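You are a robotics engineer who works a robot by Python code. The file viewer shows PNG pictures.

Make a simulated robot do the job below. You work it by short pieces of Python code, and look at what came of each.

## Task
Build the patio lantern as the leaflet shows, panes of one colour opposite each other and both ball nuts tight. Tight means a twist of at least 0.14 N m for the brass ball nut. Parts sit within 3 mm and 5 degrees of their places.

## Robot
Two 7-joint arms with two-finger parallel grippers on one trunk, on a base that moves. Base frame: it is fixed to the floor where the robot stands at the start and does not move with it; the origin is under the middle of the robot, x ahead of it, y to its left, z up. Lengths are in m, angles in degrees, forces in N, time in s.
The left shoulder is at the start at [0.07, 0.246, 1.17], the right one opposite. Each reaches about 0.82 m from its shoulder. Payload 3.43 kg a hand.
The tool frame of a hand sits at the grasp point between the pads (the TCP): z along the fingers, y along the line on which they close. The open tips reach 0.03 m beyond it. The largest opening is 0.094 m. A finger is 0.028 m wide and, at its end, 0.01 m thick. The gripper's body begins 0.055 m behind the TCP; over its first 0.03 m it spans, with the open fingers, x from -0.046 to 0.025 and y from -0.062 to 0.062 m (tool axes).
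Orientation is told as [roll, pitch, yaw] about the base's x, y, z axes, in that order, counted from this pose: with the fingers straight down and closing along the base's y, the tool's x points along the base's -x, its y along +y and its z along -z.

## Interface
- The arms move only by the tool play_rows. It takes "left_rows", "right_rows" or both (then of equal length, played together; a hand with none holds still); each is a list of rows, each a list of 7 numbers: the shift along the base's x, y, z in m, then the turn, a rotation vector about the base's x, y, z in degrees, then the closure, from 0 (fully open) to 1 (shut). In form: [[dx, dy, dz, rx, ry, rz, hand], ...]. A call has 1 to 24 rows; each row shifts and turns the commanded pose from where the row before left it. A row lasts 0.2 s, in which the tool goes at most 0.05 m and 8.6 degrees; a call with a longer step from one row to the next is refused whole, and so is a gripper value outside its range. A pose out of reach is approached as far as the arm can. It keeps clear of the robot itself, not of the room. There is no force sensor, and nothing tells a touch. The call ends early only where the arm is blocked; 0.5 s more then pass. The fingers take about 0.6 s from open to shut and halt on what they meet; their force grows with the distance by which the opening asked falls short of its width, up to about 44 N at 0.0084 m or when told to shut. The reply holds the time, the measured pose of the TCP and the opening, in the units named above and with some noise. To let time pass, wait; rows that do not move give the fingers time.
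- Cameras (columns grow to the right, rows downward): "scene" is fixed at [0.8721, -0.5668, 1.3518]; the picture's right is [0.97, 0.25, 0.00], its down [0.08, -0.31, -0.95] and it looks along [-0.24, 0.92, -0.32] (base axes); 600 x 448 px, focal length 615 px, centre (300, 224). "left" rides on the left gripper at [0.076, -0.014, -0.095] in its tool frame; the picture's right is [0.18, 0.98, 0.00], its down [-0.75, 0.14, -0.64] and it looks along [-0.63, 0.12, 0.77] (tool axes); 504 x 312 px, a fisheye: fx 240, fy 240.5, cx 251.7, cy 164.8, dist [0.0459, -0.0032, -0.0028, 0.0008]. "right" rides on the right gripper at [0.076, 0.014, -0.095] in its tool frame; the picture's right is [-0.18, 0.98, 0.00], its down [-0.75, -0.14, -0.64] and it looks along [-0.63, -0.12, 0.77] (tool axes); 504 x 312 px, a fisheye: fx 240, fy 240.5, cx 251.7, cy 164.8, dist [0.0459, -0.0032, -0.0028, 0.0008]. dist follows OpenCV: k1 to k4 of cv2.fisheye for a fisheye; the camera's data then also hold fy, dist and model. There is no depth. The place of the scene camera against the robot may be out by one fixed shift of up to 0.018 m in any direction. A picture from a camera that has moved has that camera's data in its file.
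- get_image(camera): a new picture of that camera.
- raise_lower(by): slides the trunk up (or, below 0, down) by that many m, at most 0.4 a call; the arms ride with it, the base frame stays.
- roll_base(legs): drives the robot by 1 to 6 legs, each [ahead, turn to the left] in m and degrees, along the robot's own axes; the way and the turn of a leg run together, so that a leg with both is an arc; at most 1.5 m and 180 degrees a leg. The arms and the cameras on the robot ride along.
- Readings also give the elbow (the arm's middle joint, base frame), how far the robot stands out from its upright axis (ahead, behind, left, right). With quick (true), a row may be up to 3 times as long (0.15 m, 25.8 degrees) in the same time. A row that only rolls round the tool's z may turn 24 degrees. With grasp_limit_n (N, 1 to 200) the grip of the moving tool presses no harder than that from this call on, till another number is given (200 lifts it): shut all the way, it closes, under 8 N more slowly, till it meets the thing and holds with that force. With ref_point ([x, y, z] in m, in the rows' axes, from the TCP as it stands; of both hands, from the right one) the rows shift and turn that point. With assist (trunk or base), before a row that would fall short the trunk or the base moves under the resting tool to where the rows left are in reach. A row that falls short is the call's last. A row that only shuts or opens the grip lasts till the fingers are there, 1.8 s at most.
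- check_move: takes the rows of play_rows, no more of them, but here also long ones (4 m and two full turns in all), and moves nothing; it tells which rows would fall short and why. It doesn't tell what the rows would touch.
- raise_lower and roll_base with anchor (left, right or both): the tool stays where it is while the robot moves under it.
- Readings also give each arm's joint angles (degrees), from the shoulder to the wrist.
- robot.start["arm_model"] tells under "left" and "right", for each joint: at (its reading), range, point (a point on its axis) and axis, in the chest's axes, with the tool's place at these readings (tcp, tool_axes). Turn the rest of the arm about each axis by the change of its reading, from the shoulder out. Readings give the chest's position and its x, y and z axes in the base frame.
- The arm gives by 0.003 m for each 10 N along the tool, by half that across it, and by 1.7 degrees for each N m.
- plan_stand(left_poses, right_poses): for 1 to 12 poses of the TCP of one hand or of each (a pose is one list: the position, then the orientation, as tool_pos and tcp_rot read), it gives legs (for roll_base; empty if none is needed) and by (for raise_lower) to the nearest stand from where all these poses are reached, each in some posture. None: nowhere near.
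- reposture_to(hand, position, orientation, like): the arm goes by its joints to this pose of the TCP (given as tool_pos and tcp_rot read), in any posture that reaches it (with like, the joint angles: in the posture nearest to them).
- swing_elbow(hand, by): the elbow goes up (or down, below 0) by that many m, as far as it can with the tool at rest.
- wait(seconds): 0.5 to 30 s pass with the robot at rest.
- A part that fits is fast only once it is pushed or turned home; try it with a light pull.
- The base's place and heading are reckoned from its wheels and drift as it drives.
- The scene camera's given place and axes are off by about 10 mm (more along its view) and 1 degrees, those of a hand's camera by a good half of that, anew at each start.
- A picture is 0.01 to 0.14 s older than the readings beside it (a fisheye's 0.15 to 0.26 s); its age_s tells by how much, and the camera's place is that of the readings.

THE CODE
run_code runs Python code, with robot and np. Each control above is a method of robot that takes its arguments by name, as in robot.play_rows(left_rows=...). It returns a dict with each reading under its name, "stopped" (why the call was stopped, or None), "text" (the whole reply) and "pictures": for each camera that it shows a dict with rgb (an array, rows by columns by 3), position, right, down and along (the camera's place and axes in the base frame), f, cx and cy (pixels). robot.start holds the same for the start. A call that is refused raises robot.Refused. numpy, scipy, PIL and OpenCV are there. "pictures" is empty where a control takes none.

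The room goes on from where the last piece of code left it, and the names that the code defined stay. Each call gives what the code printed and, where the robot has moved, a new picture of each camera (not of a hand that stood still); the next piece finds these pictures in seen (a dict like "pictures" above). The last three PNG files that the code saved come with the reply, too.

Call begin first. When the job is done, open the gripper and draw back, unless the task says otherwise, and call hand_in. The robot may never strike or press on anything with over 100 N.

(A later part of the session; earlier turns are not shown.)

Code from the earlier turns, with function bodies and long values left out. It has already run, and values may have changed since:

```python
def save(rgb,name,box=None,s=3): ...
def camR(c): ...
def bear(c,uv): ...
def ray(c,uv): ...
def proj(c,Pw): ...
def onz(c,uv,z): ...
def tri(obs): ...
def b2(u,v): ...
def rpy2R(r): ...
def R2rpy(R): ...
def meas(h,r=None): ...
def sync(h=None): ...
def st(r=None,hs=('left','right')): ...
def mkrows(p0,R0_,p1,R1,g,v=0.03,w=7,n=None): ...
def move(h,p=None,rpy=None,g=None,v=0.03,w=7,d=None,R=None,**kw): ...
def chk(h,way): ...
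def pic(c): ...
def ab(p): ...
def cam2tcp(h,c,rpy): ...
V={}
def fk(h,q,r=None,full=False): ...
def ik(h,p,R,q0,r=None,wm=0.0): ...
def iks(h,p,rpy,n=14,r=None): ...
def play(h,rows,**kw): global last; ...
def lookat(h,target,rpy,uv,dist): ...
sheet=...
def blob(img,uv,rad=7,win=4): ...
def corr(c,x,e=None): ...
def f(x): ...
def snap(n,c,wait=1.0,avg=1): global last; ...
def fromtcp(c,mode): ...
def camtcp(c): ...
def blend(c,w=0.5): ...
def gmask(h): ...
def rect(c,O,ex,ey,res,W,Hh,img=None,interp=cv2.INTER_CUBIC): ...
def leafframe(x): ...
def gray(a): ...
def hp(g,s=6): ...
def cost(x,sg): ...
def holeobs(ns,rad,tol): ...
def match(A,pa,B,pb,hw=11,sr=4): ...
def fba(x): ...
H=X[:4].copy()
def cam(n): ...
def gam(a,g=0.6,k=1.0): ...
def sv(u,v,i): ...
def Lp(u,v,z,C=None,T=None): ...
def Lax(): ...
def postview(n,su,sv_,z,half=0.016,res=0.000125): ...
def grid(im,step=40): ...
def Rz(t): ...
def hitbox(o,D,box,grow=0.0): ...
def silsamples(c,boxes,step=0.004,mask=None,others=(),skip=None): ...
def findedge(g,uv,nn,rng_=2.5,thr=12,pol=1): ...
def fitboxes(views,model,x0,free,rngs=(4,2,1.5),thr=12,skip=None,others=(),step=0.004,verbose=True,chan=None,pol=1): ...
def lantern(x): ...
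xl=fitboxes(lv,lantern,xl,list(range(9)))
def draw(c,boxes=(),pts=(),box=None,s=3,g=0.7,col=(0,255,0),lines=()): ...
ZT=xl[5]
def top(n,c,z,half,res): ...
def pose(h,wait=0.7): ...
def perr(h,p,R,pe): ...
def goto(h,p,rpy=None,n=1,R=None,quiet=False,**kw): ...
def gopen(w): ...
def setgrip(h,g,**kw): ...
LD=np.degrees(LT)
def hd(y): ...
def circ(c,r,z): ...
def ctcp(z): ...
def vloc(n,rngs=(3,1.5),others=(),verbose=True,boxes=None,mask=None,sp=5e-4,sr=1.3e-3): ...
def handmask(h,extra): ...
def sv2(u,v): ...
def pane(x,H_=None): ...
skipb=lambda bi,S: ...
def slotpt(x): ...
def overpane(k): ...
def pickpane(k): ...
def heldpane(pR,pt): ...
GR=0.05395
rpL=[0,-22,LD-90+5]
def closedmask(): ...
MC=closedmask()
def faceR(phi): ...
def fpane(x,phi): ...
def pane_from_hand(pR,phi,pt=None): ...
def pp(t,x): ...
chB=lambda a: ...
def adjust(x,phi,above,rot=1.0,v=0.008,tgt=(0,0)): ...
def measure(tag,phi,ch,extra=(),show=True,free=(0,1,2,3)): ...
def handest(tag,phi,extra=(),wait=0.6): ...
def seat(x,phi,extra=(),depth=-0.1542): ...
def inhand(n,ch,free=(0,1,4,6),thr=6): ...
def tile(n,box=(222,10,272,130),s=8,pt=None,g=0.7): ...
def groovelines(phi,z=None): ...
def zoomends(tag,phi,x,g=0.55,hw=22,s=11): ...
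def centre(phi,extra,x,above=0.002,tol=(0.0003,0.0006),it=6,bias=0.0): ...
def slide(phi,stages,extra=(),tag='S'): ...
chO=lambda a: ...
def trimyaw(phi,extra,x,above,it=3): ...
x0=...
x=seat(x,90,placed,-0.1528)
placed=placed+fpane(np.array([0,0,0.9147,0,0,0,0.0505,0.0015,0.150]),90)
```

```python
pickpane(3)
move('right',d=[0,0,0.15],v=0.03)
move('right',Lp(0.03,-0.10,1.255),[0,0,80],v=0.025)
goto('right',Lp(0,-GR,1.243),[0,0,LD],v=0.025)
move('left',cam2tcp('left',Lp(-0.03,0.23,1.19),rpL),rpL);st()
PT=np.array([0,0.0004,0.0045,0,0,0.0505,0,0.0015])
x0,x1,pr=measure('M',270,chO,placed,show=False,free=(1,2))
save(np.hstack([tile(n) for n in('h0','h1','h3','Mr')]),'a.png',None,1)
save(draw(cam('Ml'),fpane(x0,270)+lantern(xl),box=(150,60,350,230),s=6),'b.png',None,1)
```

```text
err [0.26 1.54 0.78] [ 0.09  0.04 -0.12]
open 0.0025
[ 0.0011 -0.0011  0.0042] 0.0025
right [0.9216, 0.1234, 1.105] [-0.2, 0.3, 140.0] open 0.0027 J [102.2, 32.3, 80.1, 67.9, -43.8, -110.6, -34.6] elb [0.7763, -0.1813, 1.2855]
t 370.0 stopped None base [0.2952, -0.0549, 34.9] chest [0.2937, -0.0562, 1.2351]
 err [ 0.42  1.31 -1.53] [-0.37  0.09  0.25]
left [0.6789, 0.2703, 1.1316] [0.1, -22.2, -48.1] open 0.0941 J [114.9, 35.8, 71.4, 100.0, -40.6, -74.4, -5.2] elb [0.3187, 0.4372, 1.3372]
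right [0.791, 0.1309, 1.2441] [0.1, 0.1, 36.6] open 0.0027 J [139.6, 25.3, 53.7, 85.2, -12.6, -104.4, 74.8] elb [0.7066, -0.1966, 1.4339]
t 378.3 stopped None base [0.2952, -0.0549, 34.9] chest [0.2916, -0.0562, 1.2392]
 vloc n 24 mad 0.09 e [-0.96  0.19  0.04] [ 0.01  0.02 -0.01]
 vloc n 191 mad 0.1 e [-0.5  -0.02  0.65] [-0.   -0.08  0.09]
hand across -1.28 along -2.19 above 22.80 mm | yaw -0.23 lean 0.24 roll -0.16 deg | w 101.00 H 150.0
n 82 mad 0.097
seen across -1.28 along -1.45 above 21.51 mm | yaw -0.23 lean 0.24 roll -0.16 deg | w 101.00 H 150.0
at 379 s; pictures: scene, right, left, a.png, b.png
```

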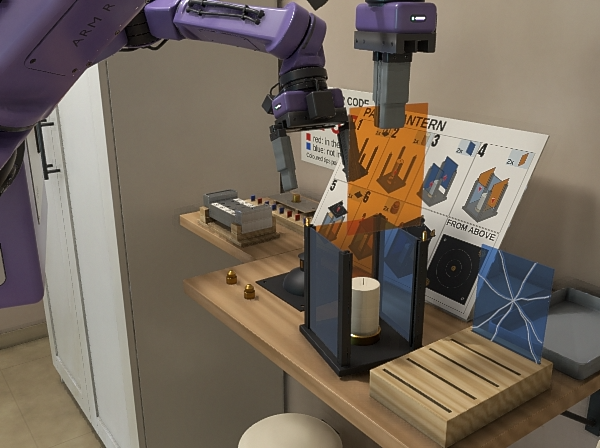

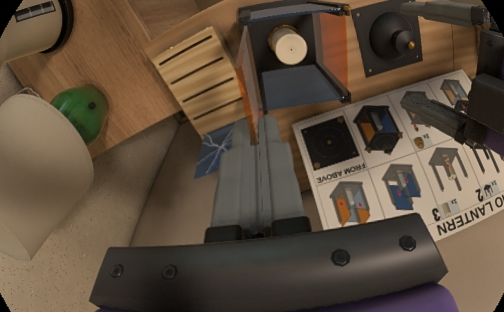

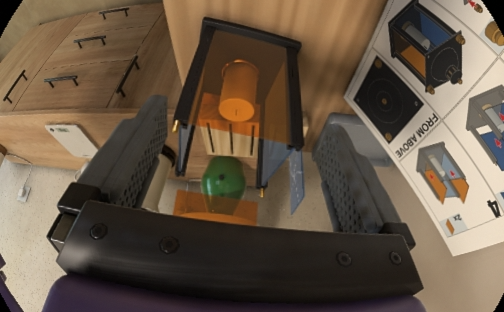

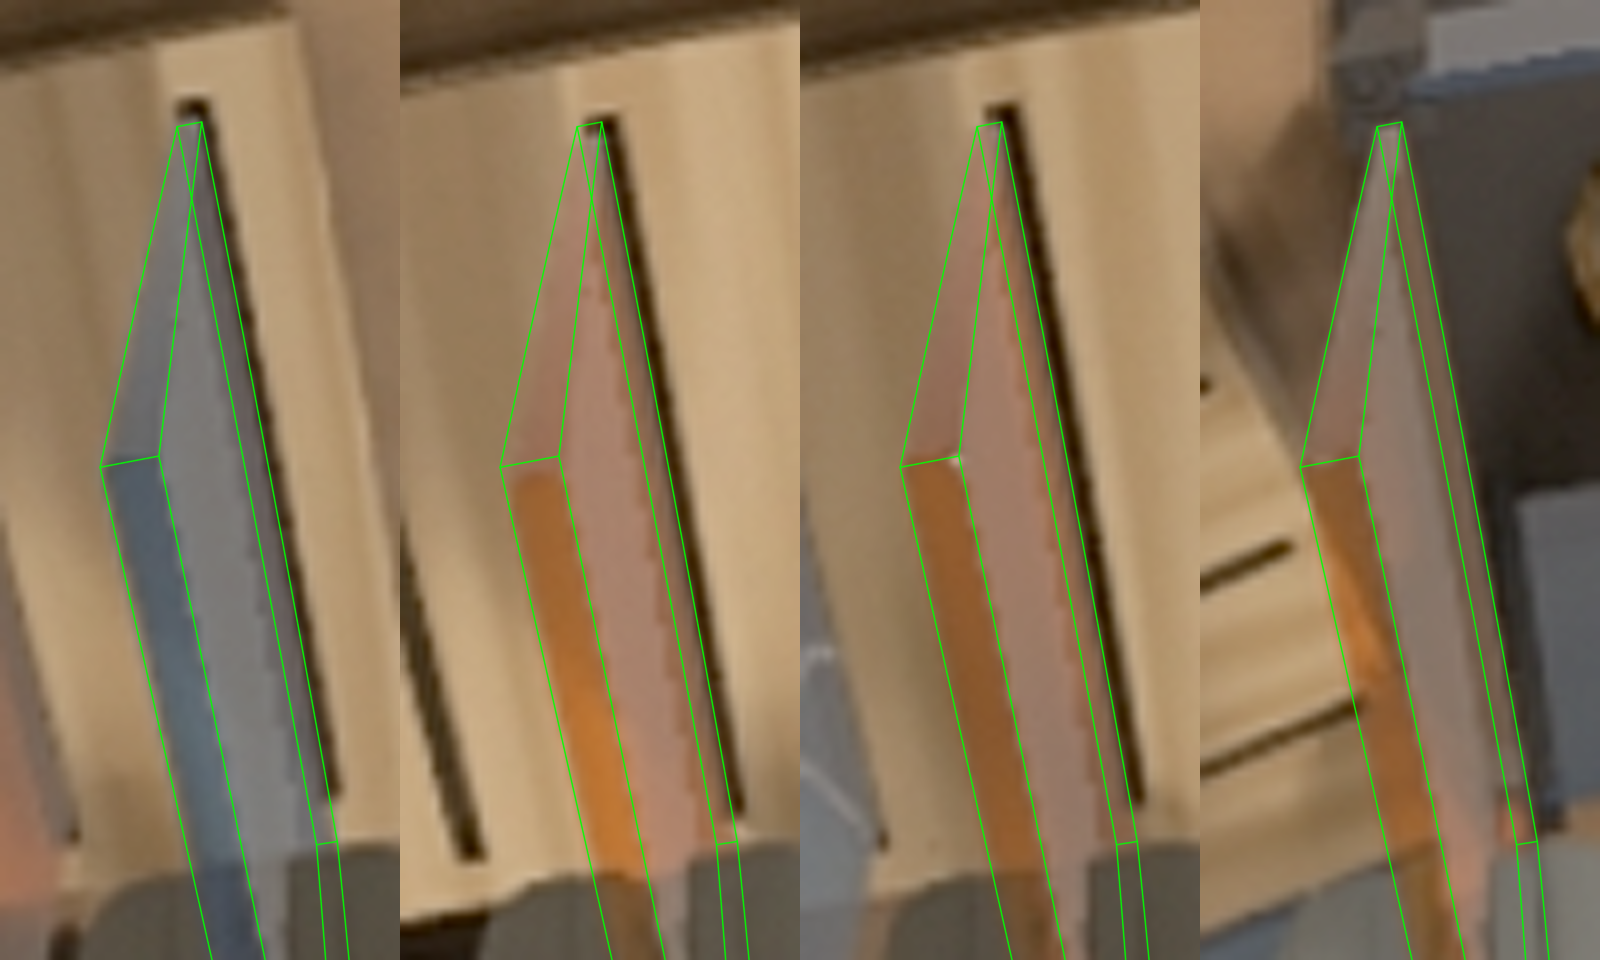

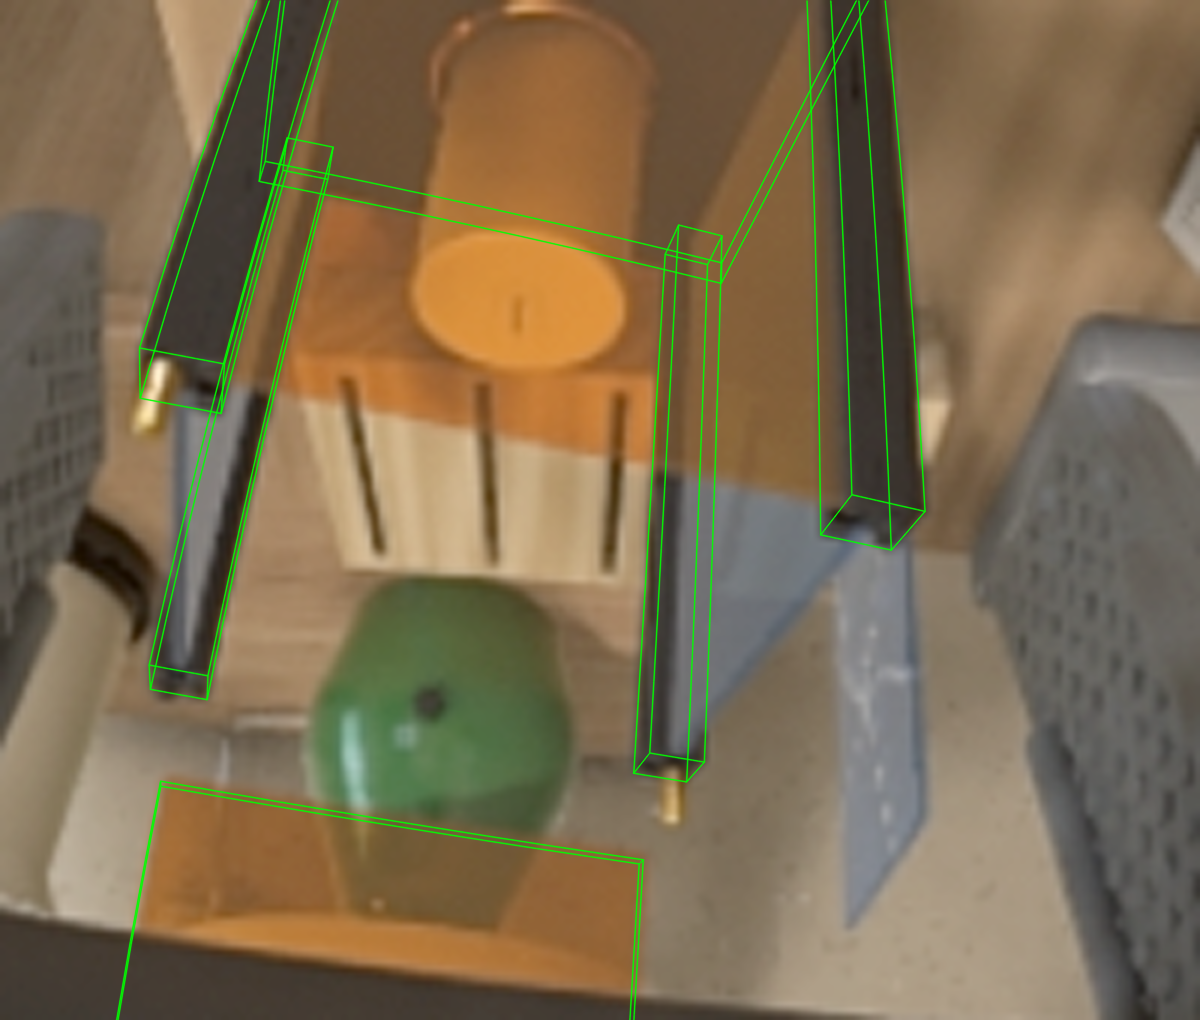

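```python
pr=vloc('Mr',mask=MC,others=heldpane(pr,PT));x=pane_from_hand(pr,270);pp('thru',x)
x[1]=-0.0017
adjust(x,270,0.003,rot=0.7)
x=handest('I',270,(),0.8)
x=trimyaw(270,(),x,0.003)
x=centre(270,(),x,above=0.003,tol=(0.0003,0.0008))
x0,x1,pr=measure('N',270,chO,(),show=False,free=(1,2))
zoomends('N',270,x0)
save(draw(cam('Nr'),lantern(xl),box=(225,0,365,140),s=8),'a.png',None,1)
```

```text
vloc n 142 mad 0.07 e [-0.54  0.21  0.06] [ 0.02  0.08 -0.02]
thru across -1.19 along -2.03 above 22.76 mm | yaw -0.24 lean 0.27 roll -0.20 deg | w 101.00 H 150.0
 vloc n 126 mad 0.11 e [-0.71  0.28 -0.21] [0.04 0.05 0.02]
I across 0.67 along 0.39 above 3.44 mm | yaw 0.15 lean 0.13 roll 0.20 deg | w 101.00 H 150.0
 vloc n 123 mad 0.09 e [-0.6   0.15 -0.11] [0.09 0.02 0.03]
I across 0.76 along 0.41 above 3.61 mm | yaw 0.17 lean 0.14 roll 0.17 deg | w 101.00 H 150.0
 vloc n 130 mad 0.09 e [-0.22 -0.01  0.24] [ 0.06  0.06 -0.02]
I across -0.57 along 0.41 above 2.98 mm | yaw 0.13 lean 0.09 roll 0.24 deg | w 101.00 H 150.0
 vloc n 140 mad 0.1 e [-0.21  0.07  0.21] [ 0.03  0.04 -0.05]
I across -0.55 along 0.48 above 2.97 mm | yaw 0.17 lean 0.09 roll 0.24 deg | w 101.00 H 150.0
 vloc n 132 mad 0.1 e [-0.39 -0.7   0.36] [-0.    0.07 -0.03]
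I across 0.53 along 0.49 above 2.58 mm | yaw 0.23 lean 0.12 roll 0.20 deg | w 101.00 H 150.0
 vloc n 125 mad 0.08 e [0.22 0.03 0.04] [ 0.03  0.   -0.05]
I across 0.15 along -0.45 above 3.08 mm | yaw 0.20 lean 0.14 roll 0.25 deg | w 101.00 H 150.0
 vloc n 133 mad 0.08 e [ 0.18  0.07 -0.02] [ 0.03  0.   -0.03]
 vloc n 256 mad 0.11 e [-0.41 -0.29  0.51] [-0.   -0.12  0.12]
hand across 0.13 along -0.39 above 3.01 mm | yaw 0.21 lean 0.14 roll 0.25 deg | w 101.00 H 150.0
n 90 mad 0.107
seen across 0.13 along 0.14 above 2.11 mm | yaw 0.21 lean 0.14 roll 0.25 deg | w 101.00 H 150.0
at 388 s; pictures: scene, right, b.png, a.png
```

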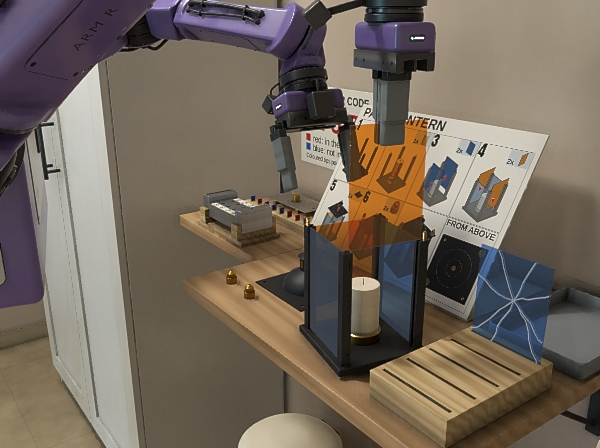

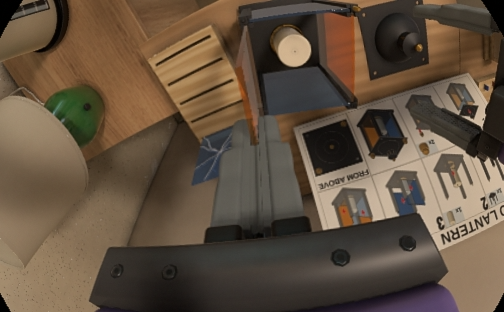

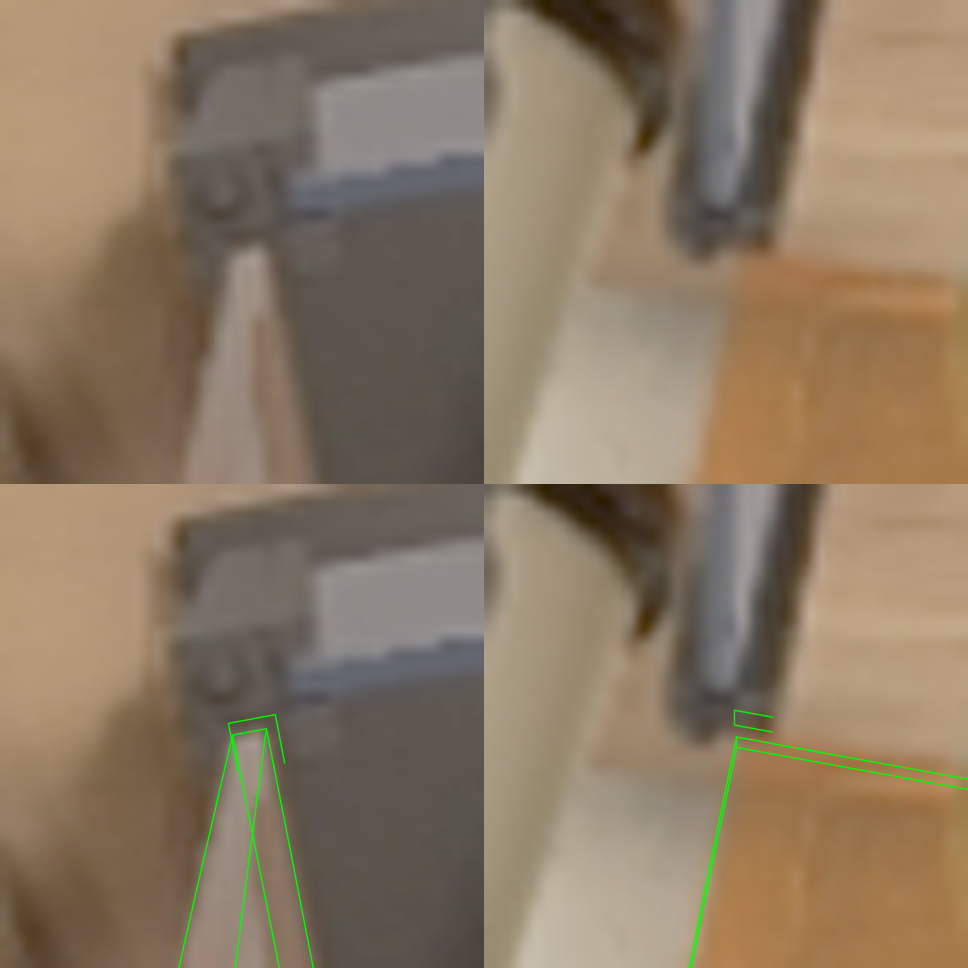

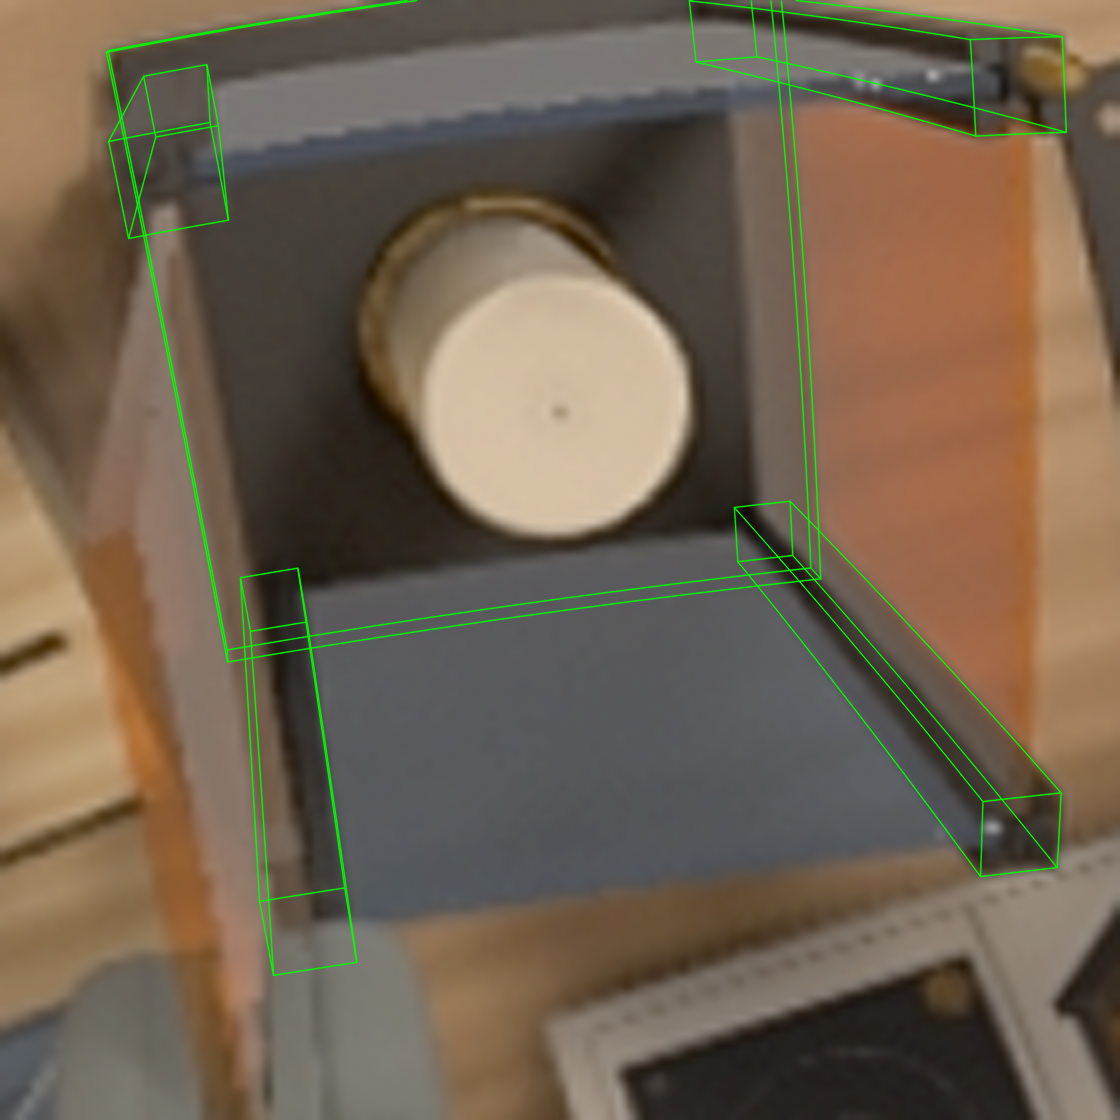

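```python
move('right',d=[0,0,-0.007],v=0.0012)
x0,x1,pr=measure('N2',270,chO,(),show=False,free=(1,2))
zoomends('N2',270,x0)
save(np.hstack([tile(n) for n in('Nr','N2r')]),'a.png',None,1)
```

```text
vloc n 136 mad 0.09 e [-0.56  0.07  0.12] [ 0.03  0.09 -0.  ]
 vloc n 250 mad 0.1 e [-0.36 -0.3   0.48] [-0.   -0.12  0.12]
hand across -0.68 along -0.59 above -4.58 mm | yaw 0.12 lean 0.08 roll 0.21 deg | w 101.00 H 150.0
n 91 mad 0.084
seen across -0.68 along -0.13 above -5.30 mm | yaw 0.12 lean 0.08 roll 0.21 deg | w 101.00 H 150.0
at 391 s; pictures: scene, right, b.png, a.png
```

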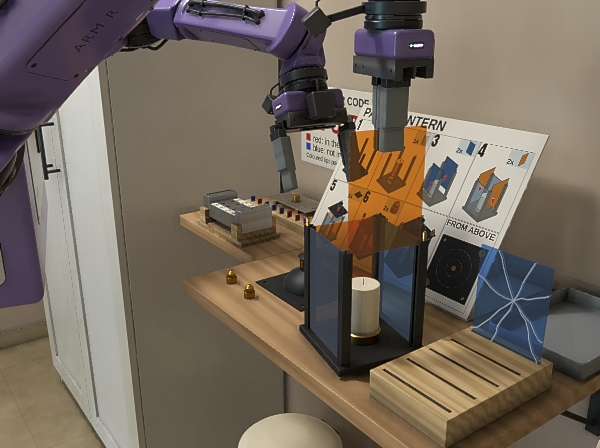

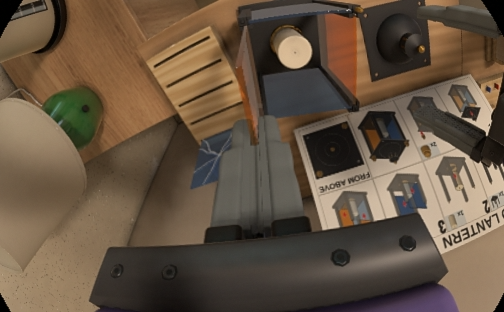

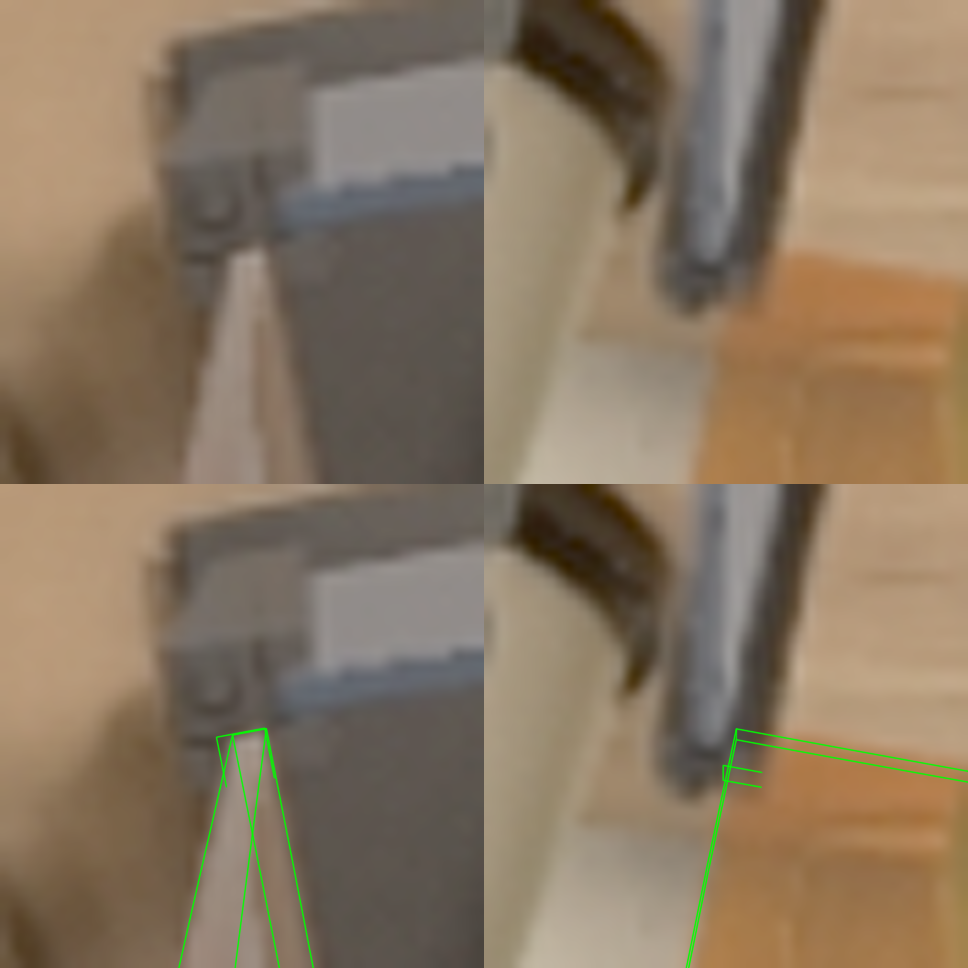

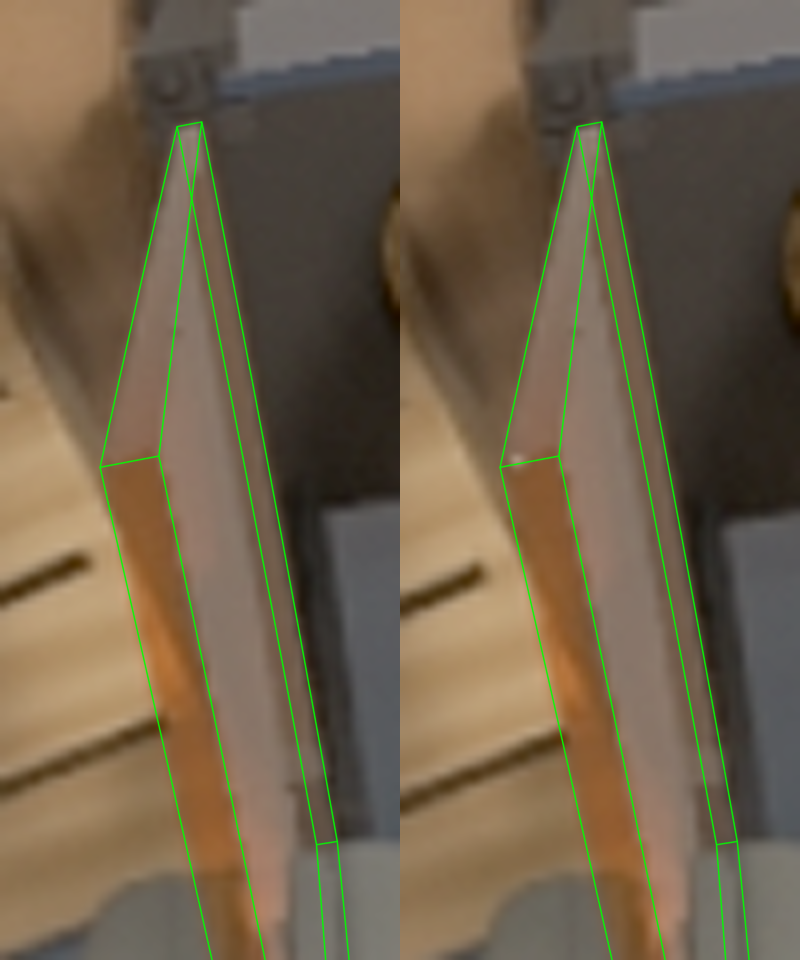

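```python
move('right',d=np.array([0,0,-0.008])-Lax()[1]*0.0004,v=0.002)
last=robot.wait(seconds=0.4)
x=slide(270,[-0.035,-0.075,-0.115,-0.146],())
c=snap('Dl','left',0);vloc('Dl')
save(np.hstack([draw(cam('Se'),fpane(x,270),box=(170,0,350,250),s=4),draw(cam('Dl'),fpane(x,270),box=(150,0,330,250),s=4)]),'a.png',None,1)
```

```text
Traceback (most recent call last):
  File "code69", line 3, in <module>
    last=robot.wait(seconds=0.4)
Refused: 0.4 is not a number from 0.5 to 30
at 392 s; pictures: scene, right
```

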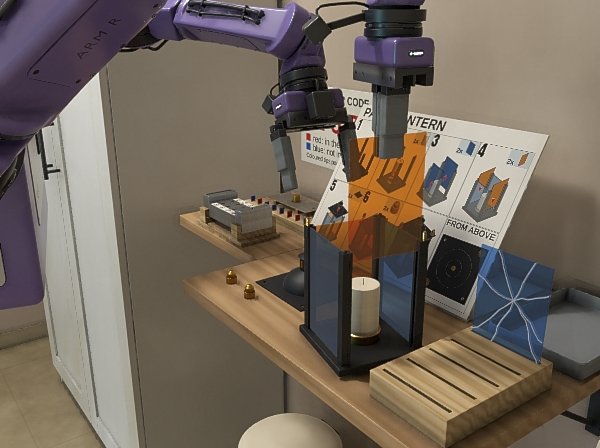

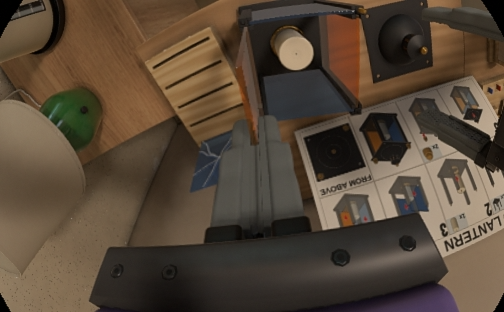

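```python
x=slide(270,[-0.035,-0.075,-0.115,-0.146],())
c=snap('Dl','left',0);vloc('Dl')
save(np.hstack([draw(cam('Se'),fpane(x,270),box=(170,0,350,250),s=4),draw(cam('Dl'),fpane(x,270),box=(150,0,330,250),s=4)]),'a.png',None,1)
```

```text
vloc n 141 mad 0.09 e [0.08 0.42 0.19] [ 0.06  0.   -0.04]
S0 across -0.03 along -0.69 above -12.74 mm | yaw 0.12 lean 0.10 roll 0.27 deg | w 101.00 H 150.0
 vloc n 124 mad 0.1 e [ 0.11  0.13 -0.14] [ 0.02 -0.09 -0.2 ]
S1 across -0.02 along -0.12 above -34.66 mm | yaw 0.10 lean 0.12 roll 0.14 deg | w 101.00 H 150.0
 vloc n 123 mad 0.09 e [-0.49  0.19  0.14] [ 0.04 -0.   -0.02]
S2 across -0.21 along 0.08 above -75.08 mm | yaw 0.14 lean 0.09 roll 0.14 deg | w 101.00 H 150.0
 vloc n 130 mad 0.11 e [-0.93  0.04 -0.49] [ 0.11 -0.02 -0.04]
S3 across 0.01 along 0.19 above -115.02 mm | yaw 0.15 lean 0.11 roll 0.21 deg | w 101.00 H 150.0
 vloc n 126 mad 0.06 e [-0.71  0.14  0.01] [ 0.03  0.   -0.03]
Se across 0.07 along 0.21 above -144.86 mm | yaw 0.15 lean 0.06 roll 0.18 deg | w 101.00 H 150.0
 vloc n 248 mad 0.12 e [-0.27 -0.26  0.44] [ 0.   -0.13  0.08]
at 401 s; pictures: scene, right, a.png
```

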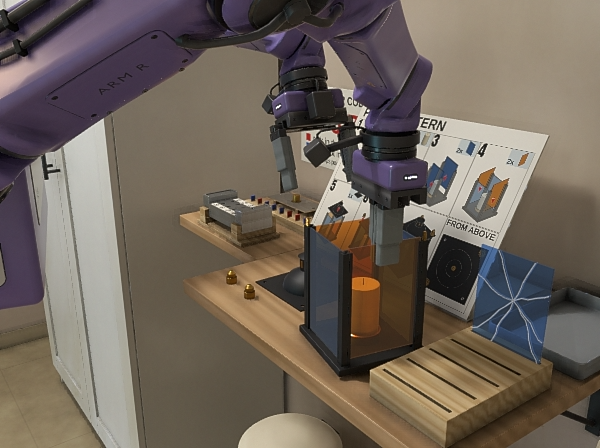

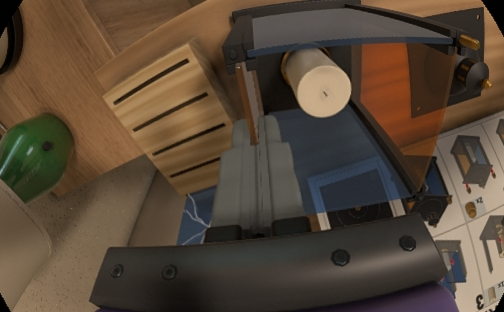

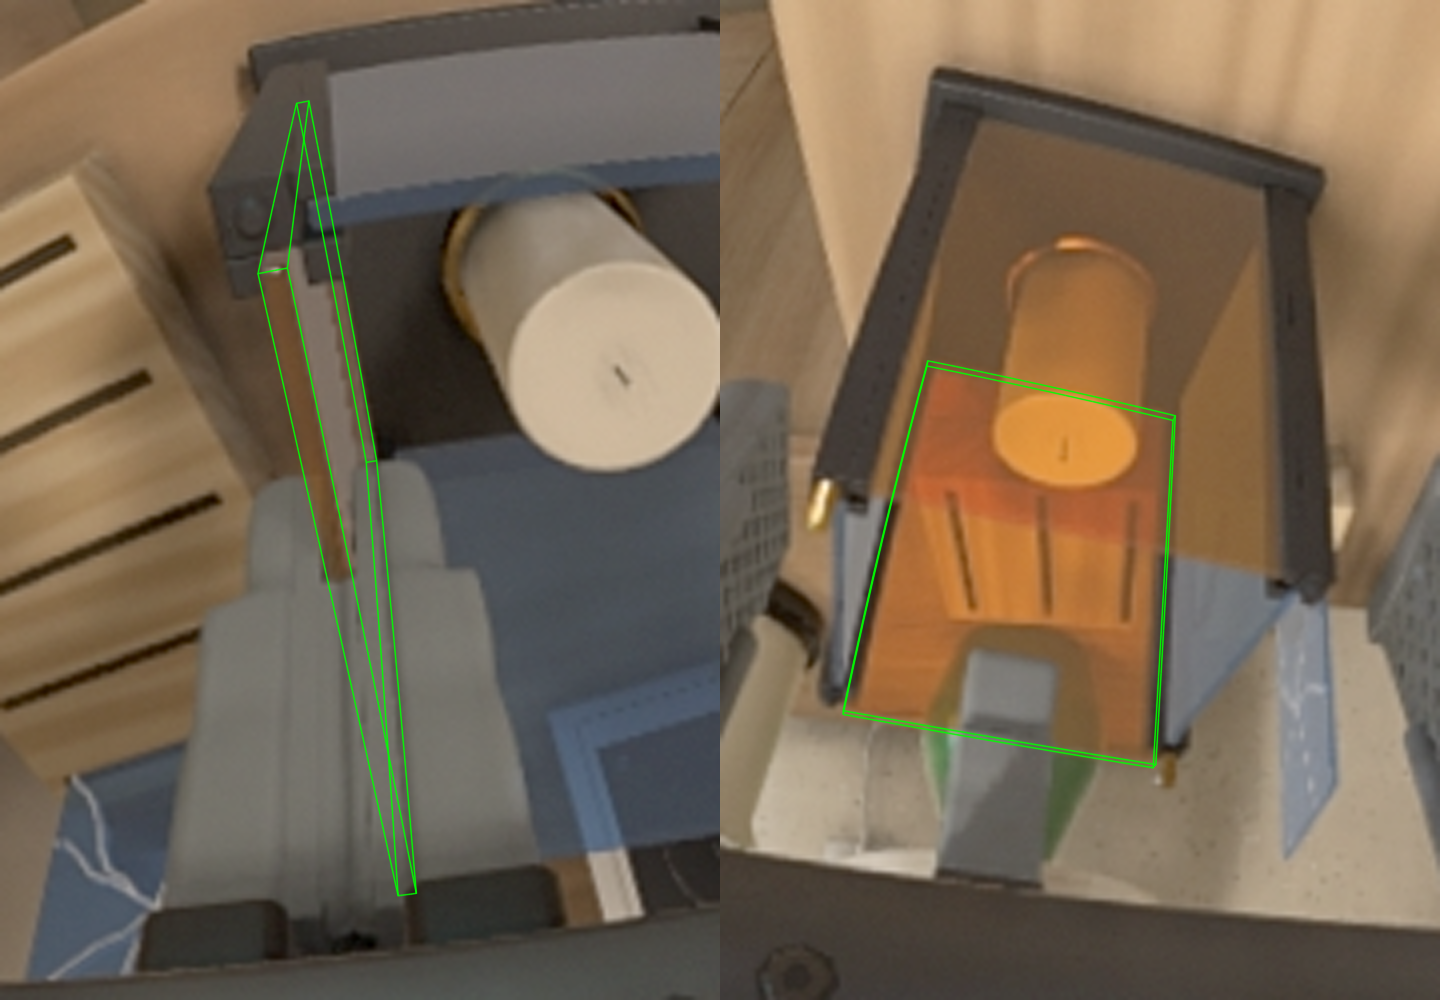

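```python
x=seat(x,270,(),-0.1524)
placed=placed+fpane(np.array([0,0,0.9147,0,0,0,0.0505,0.0015,0.150]),270)
move('right',Lp(0,-0.03,1.19),[0,0,LD],g=0)
c=snap('E','right');vloc('E');c=snap('El','left',0);vloc('El')
save(np.hstack([draw(cam('E'),placed,box=(200,0,380,200),s=4),draw(cam('El'),placed[3:],box=(150,0,330,200),s=4)]),'b.png',None,1)
RC=H.mean(0);print(RC,np.degrees(np.arctan2(*(H[3]-H[0])[[1,0]])))
def sideview(c,ctr,half=0.055,z0=0.895,z1=0.995,res=0.0002):
    d=np.array([ctr[0],ctr[1],0])-c['position'];d[2]=0;d/=np.linalg.norm(d);ex=np.array([d[1],-d[0],0])
    im=rect(c,np.array([ctr[0],ctr[1],z1])-ex*half,ex,np.array([0,0,-1.]),res,int(2*half/res),int((z1-z0)/res))
    im=gam(im,0.6);st_=int(round(0.01/res))
    for k in range(int(round(0.005/res)),im.shape[0],st_): im[k,::5]=(0,255,0)
    for k in range(int(round((half%0.01)/res)),im.shape[1],st_): im[::5,k]=(0,255,0)
    return im
save(np.hstack([sideview(cam(n),RC) for n in('k7','A1','k4')]),'a.png',None,1)
```

```text
vloc n 125 mad 0.05 e [-1.13  1.21 -0.05] [ 0.02 -0.03 -0.02]
Sf across -0.02 along 0.21 above -150.94 mm | yaw 0.16 lean 0.05 roll 0.06 deg | w 101.00 H 150.0
open 0.0204
 vloc n 151 mad 0.14 e [-0.23  0.45 -0.01] [ 0.11  0.   -0.02]
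 vloc n 250 mad 0.12 e [-0.2  -0.27  0.55] [ 0.   -0.08  0.08]
[0.6483 0.3467 0.9011] 49.1737376869295
at 407 s; pictures: scene, right, b.png, a.png
```

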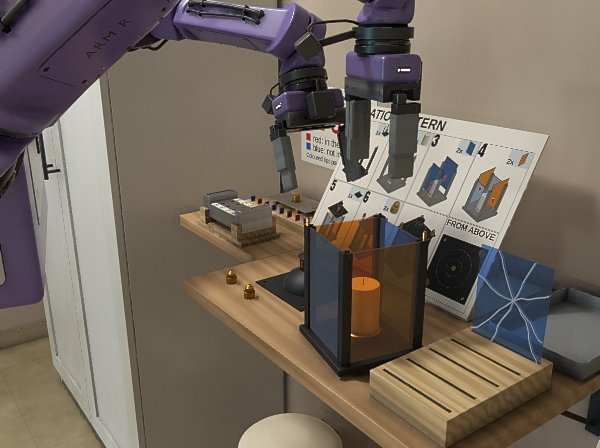

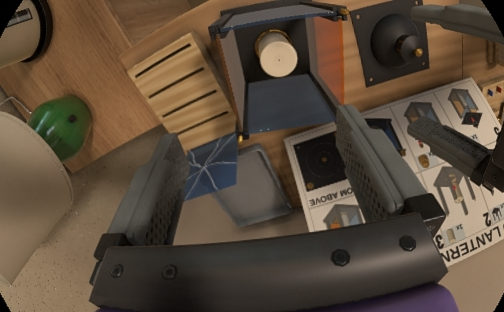

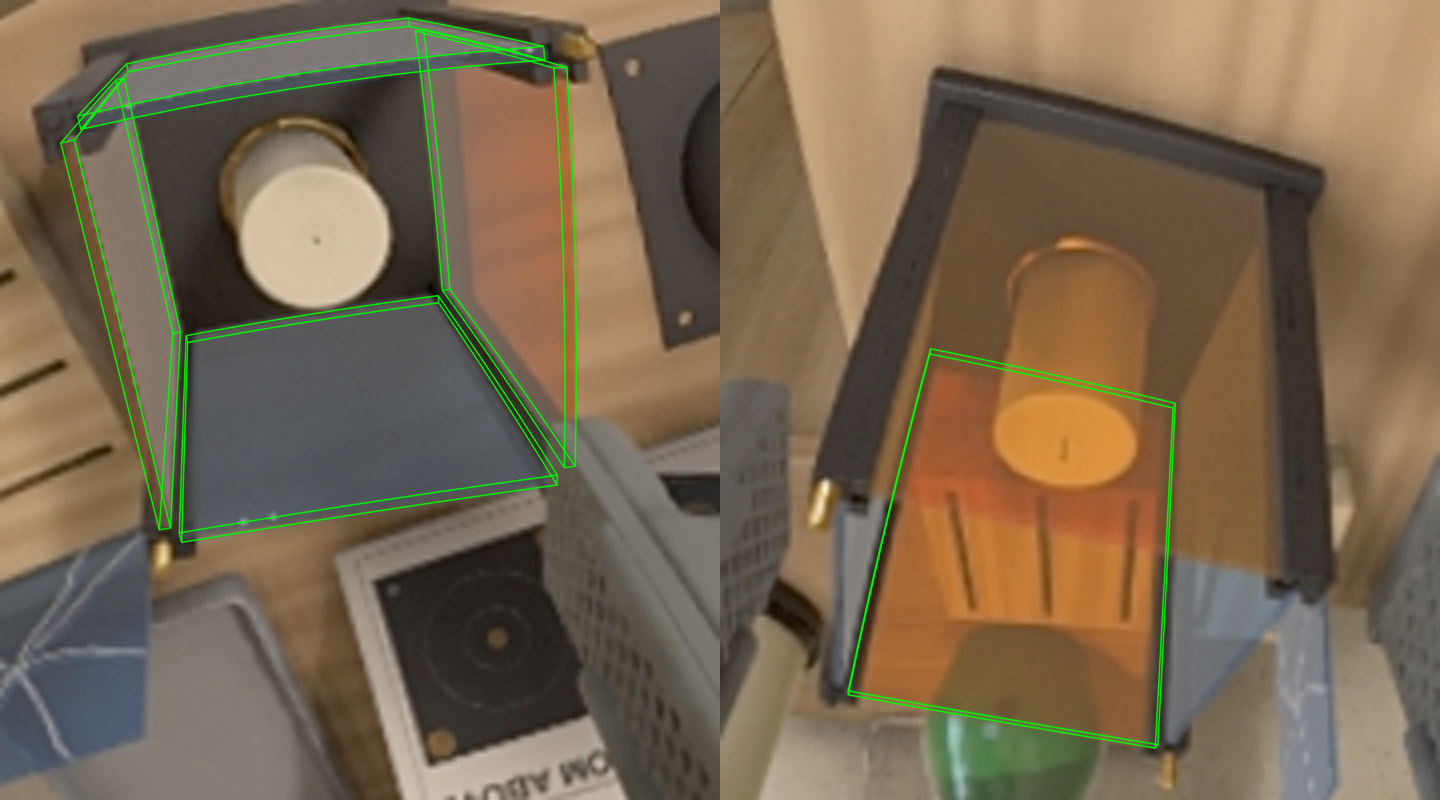

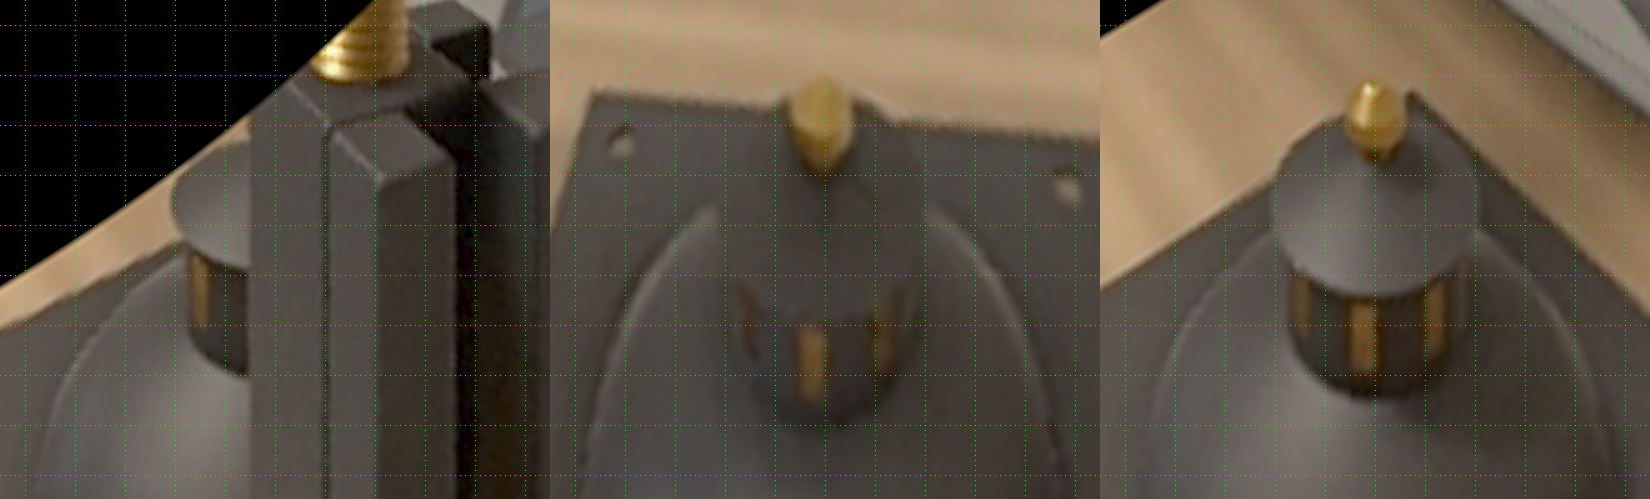

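```python
move('right',Lp(0.0,-0.22,1.2),[0,0,LD+45])
nutA=np.array([0.512,0.308,0.90]);nutB=np.array([0.560,0.261,0.90])
wl=[([0.60,0.31,1.14],[0,-10,10]),([0.585,0.305,1.03],[0,-35,30]),([0.56,0.32,1.06],[0,0,30]),([0.535,0.29,0.99],[0,0,38]),([0.50,0.245,0.975],[0,-40,40])]
r=chk('left',wl)
if 'every row' in r['text']:
    for i,(p,rpy) in enumerate(wl):
        move('left',p,rpy)
        if i in(1,3,4): snap('n%d'%i,'left',avg=2);print(last['left_joint angles'],last['left_elbow'])
    move('left',[0.53,0.29,1.06],[0,0,38])
    save(np.hstack([sideview(cam(n),RC) for n in('n1','n4')]),'a.png',None,1.3)
    sheet(['n1','n3','n4'],'b.png',2,1.6)
```

```text
left hand would fall short: row 5 (row 5: joint 4 at its end (1 is at the shoulder); short by 0.021 m and 14.0 degrees; the last pose is in reach with the trunk moved by -0.3 m; with assist the robot looks for a place from which the rows are in reach)
at 409 s; pictures: scene, right
```

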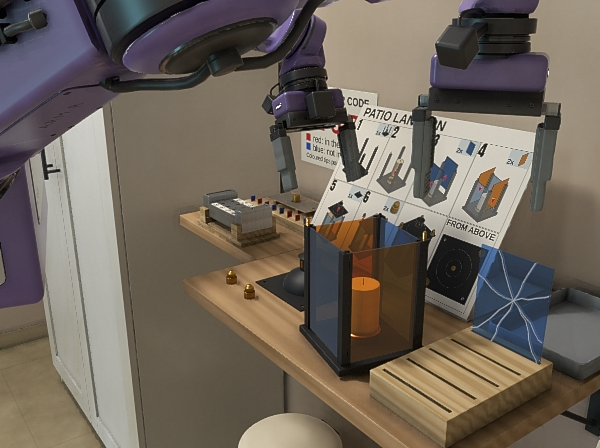

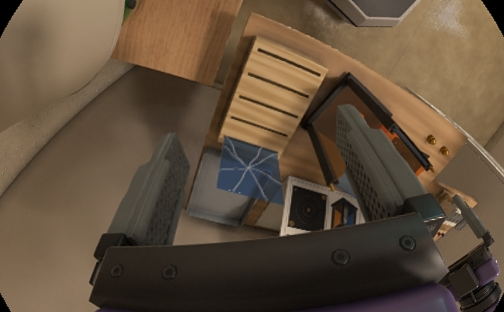

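```python
cP=snap('park','right',0.5)
# lamp-shade top rim: points picked in three views, fit a level circle
rim={'E':[(10,105),(28,122),(50,140),(66,165),(68,190),(60,225)],'Nr':[(28,93),(55,106),(78,135),(92,170),(88,200)]}
save(np.hstack([gam(V['Nr']['rgb'][60:300,0:150]),gam(V['p1']['rgb'][0:240,0:150]),gam(V['park']['rgb'][0:240,0:150])]),'c.png',None,3.5)
wl=wl[:4]+[([0.52,0.27,0.975],[0,-25,40])]
r=chk('left',wl)
if 'every row' in r['text']:
    for i,(p,rpy) in enumerate(wl):
        move('left',p,rpy)
        if i in(1,3,4): snap('n%d'%i,'left',avg=2);print(last['left_joint angles'],last['left_elbow'])
    move('left',[0.53,0.29,1.06],[0,0,38])
    save(np.hstack([sideview(cam(n),RC) for n in('n1','n4')]),'a.png',None,1.3)
    sheet(['n1','n3','n4'],'b.png',2,1.6)
```

```text
every row is in reach
[135.8, 31.7, 36.8, 135.9, -107.4, -57.6, 123.3] [0.2935, 0.4121, 1.4065]
[132.5, 30.1, 35.9, 124.3, -54.8, -57.3, 87.3] [0.3072, 0.41, 1.397]
[137.3, 18.2, 31.3, 141.6, -105.4, -51.9, 142.9] [0.3372, 0.3664, 1.4258]
at 422 s; pictures: scene, left, c.png, a.png, b.png
```

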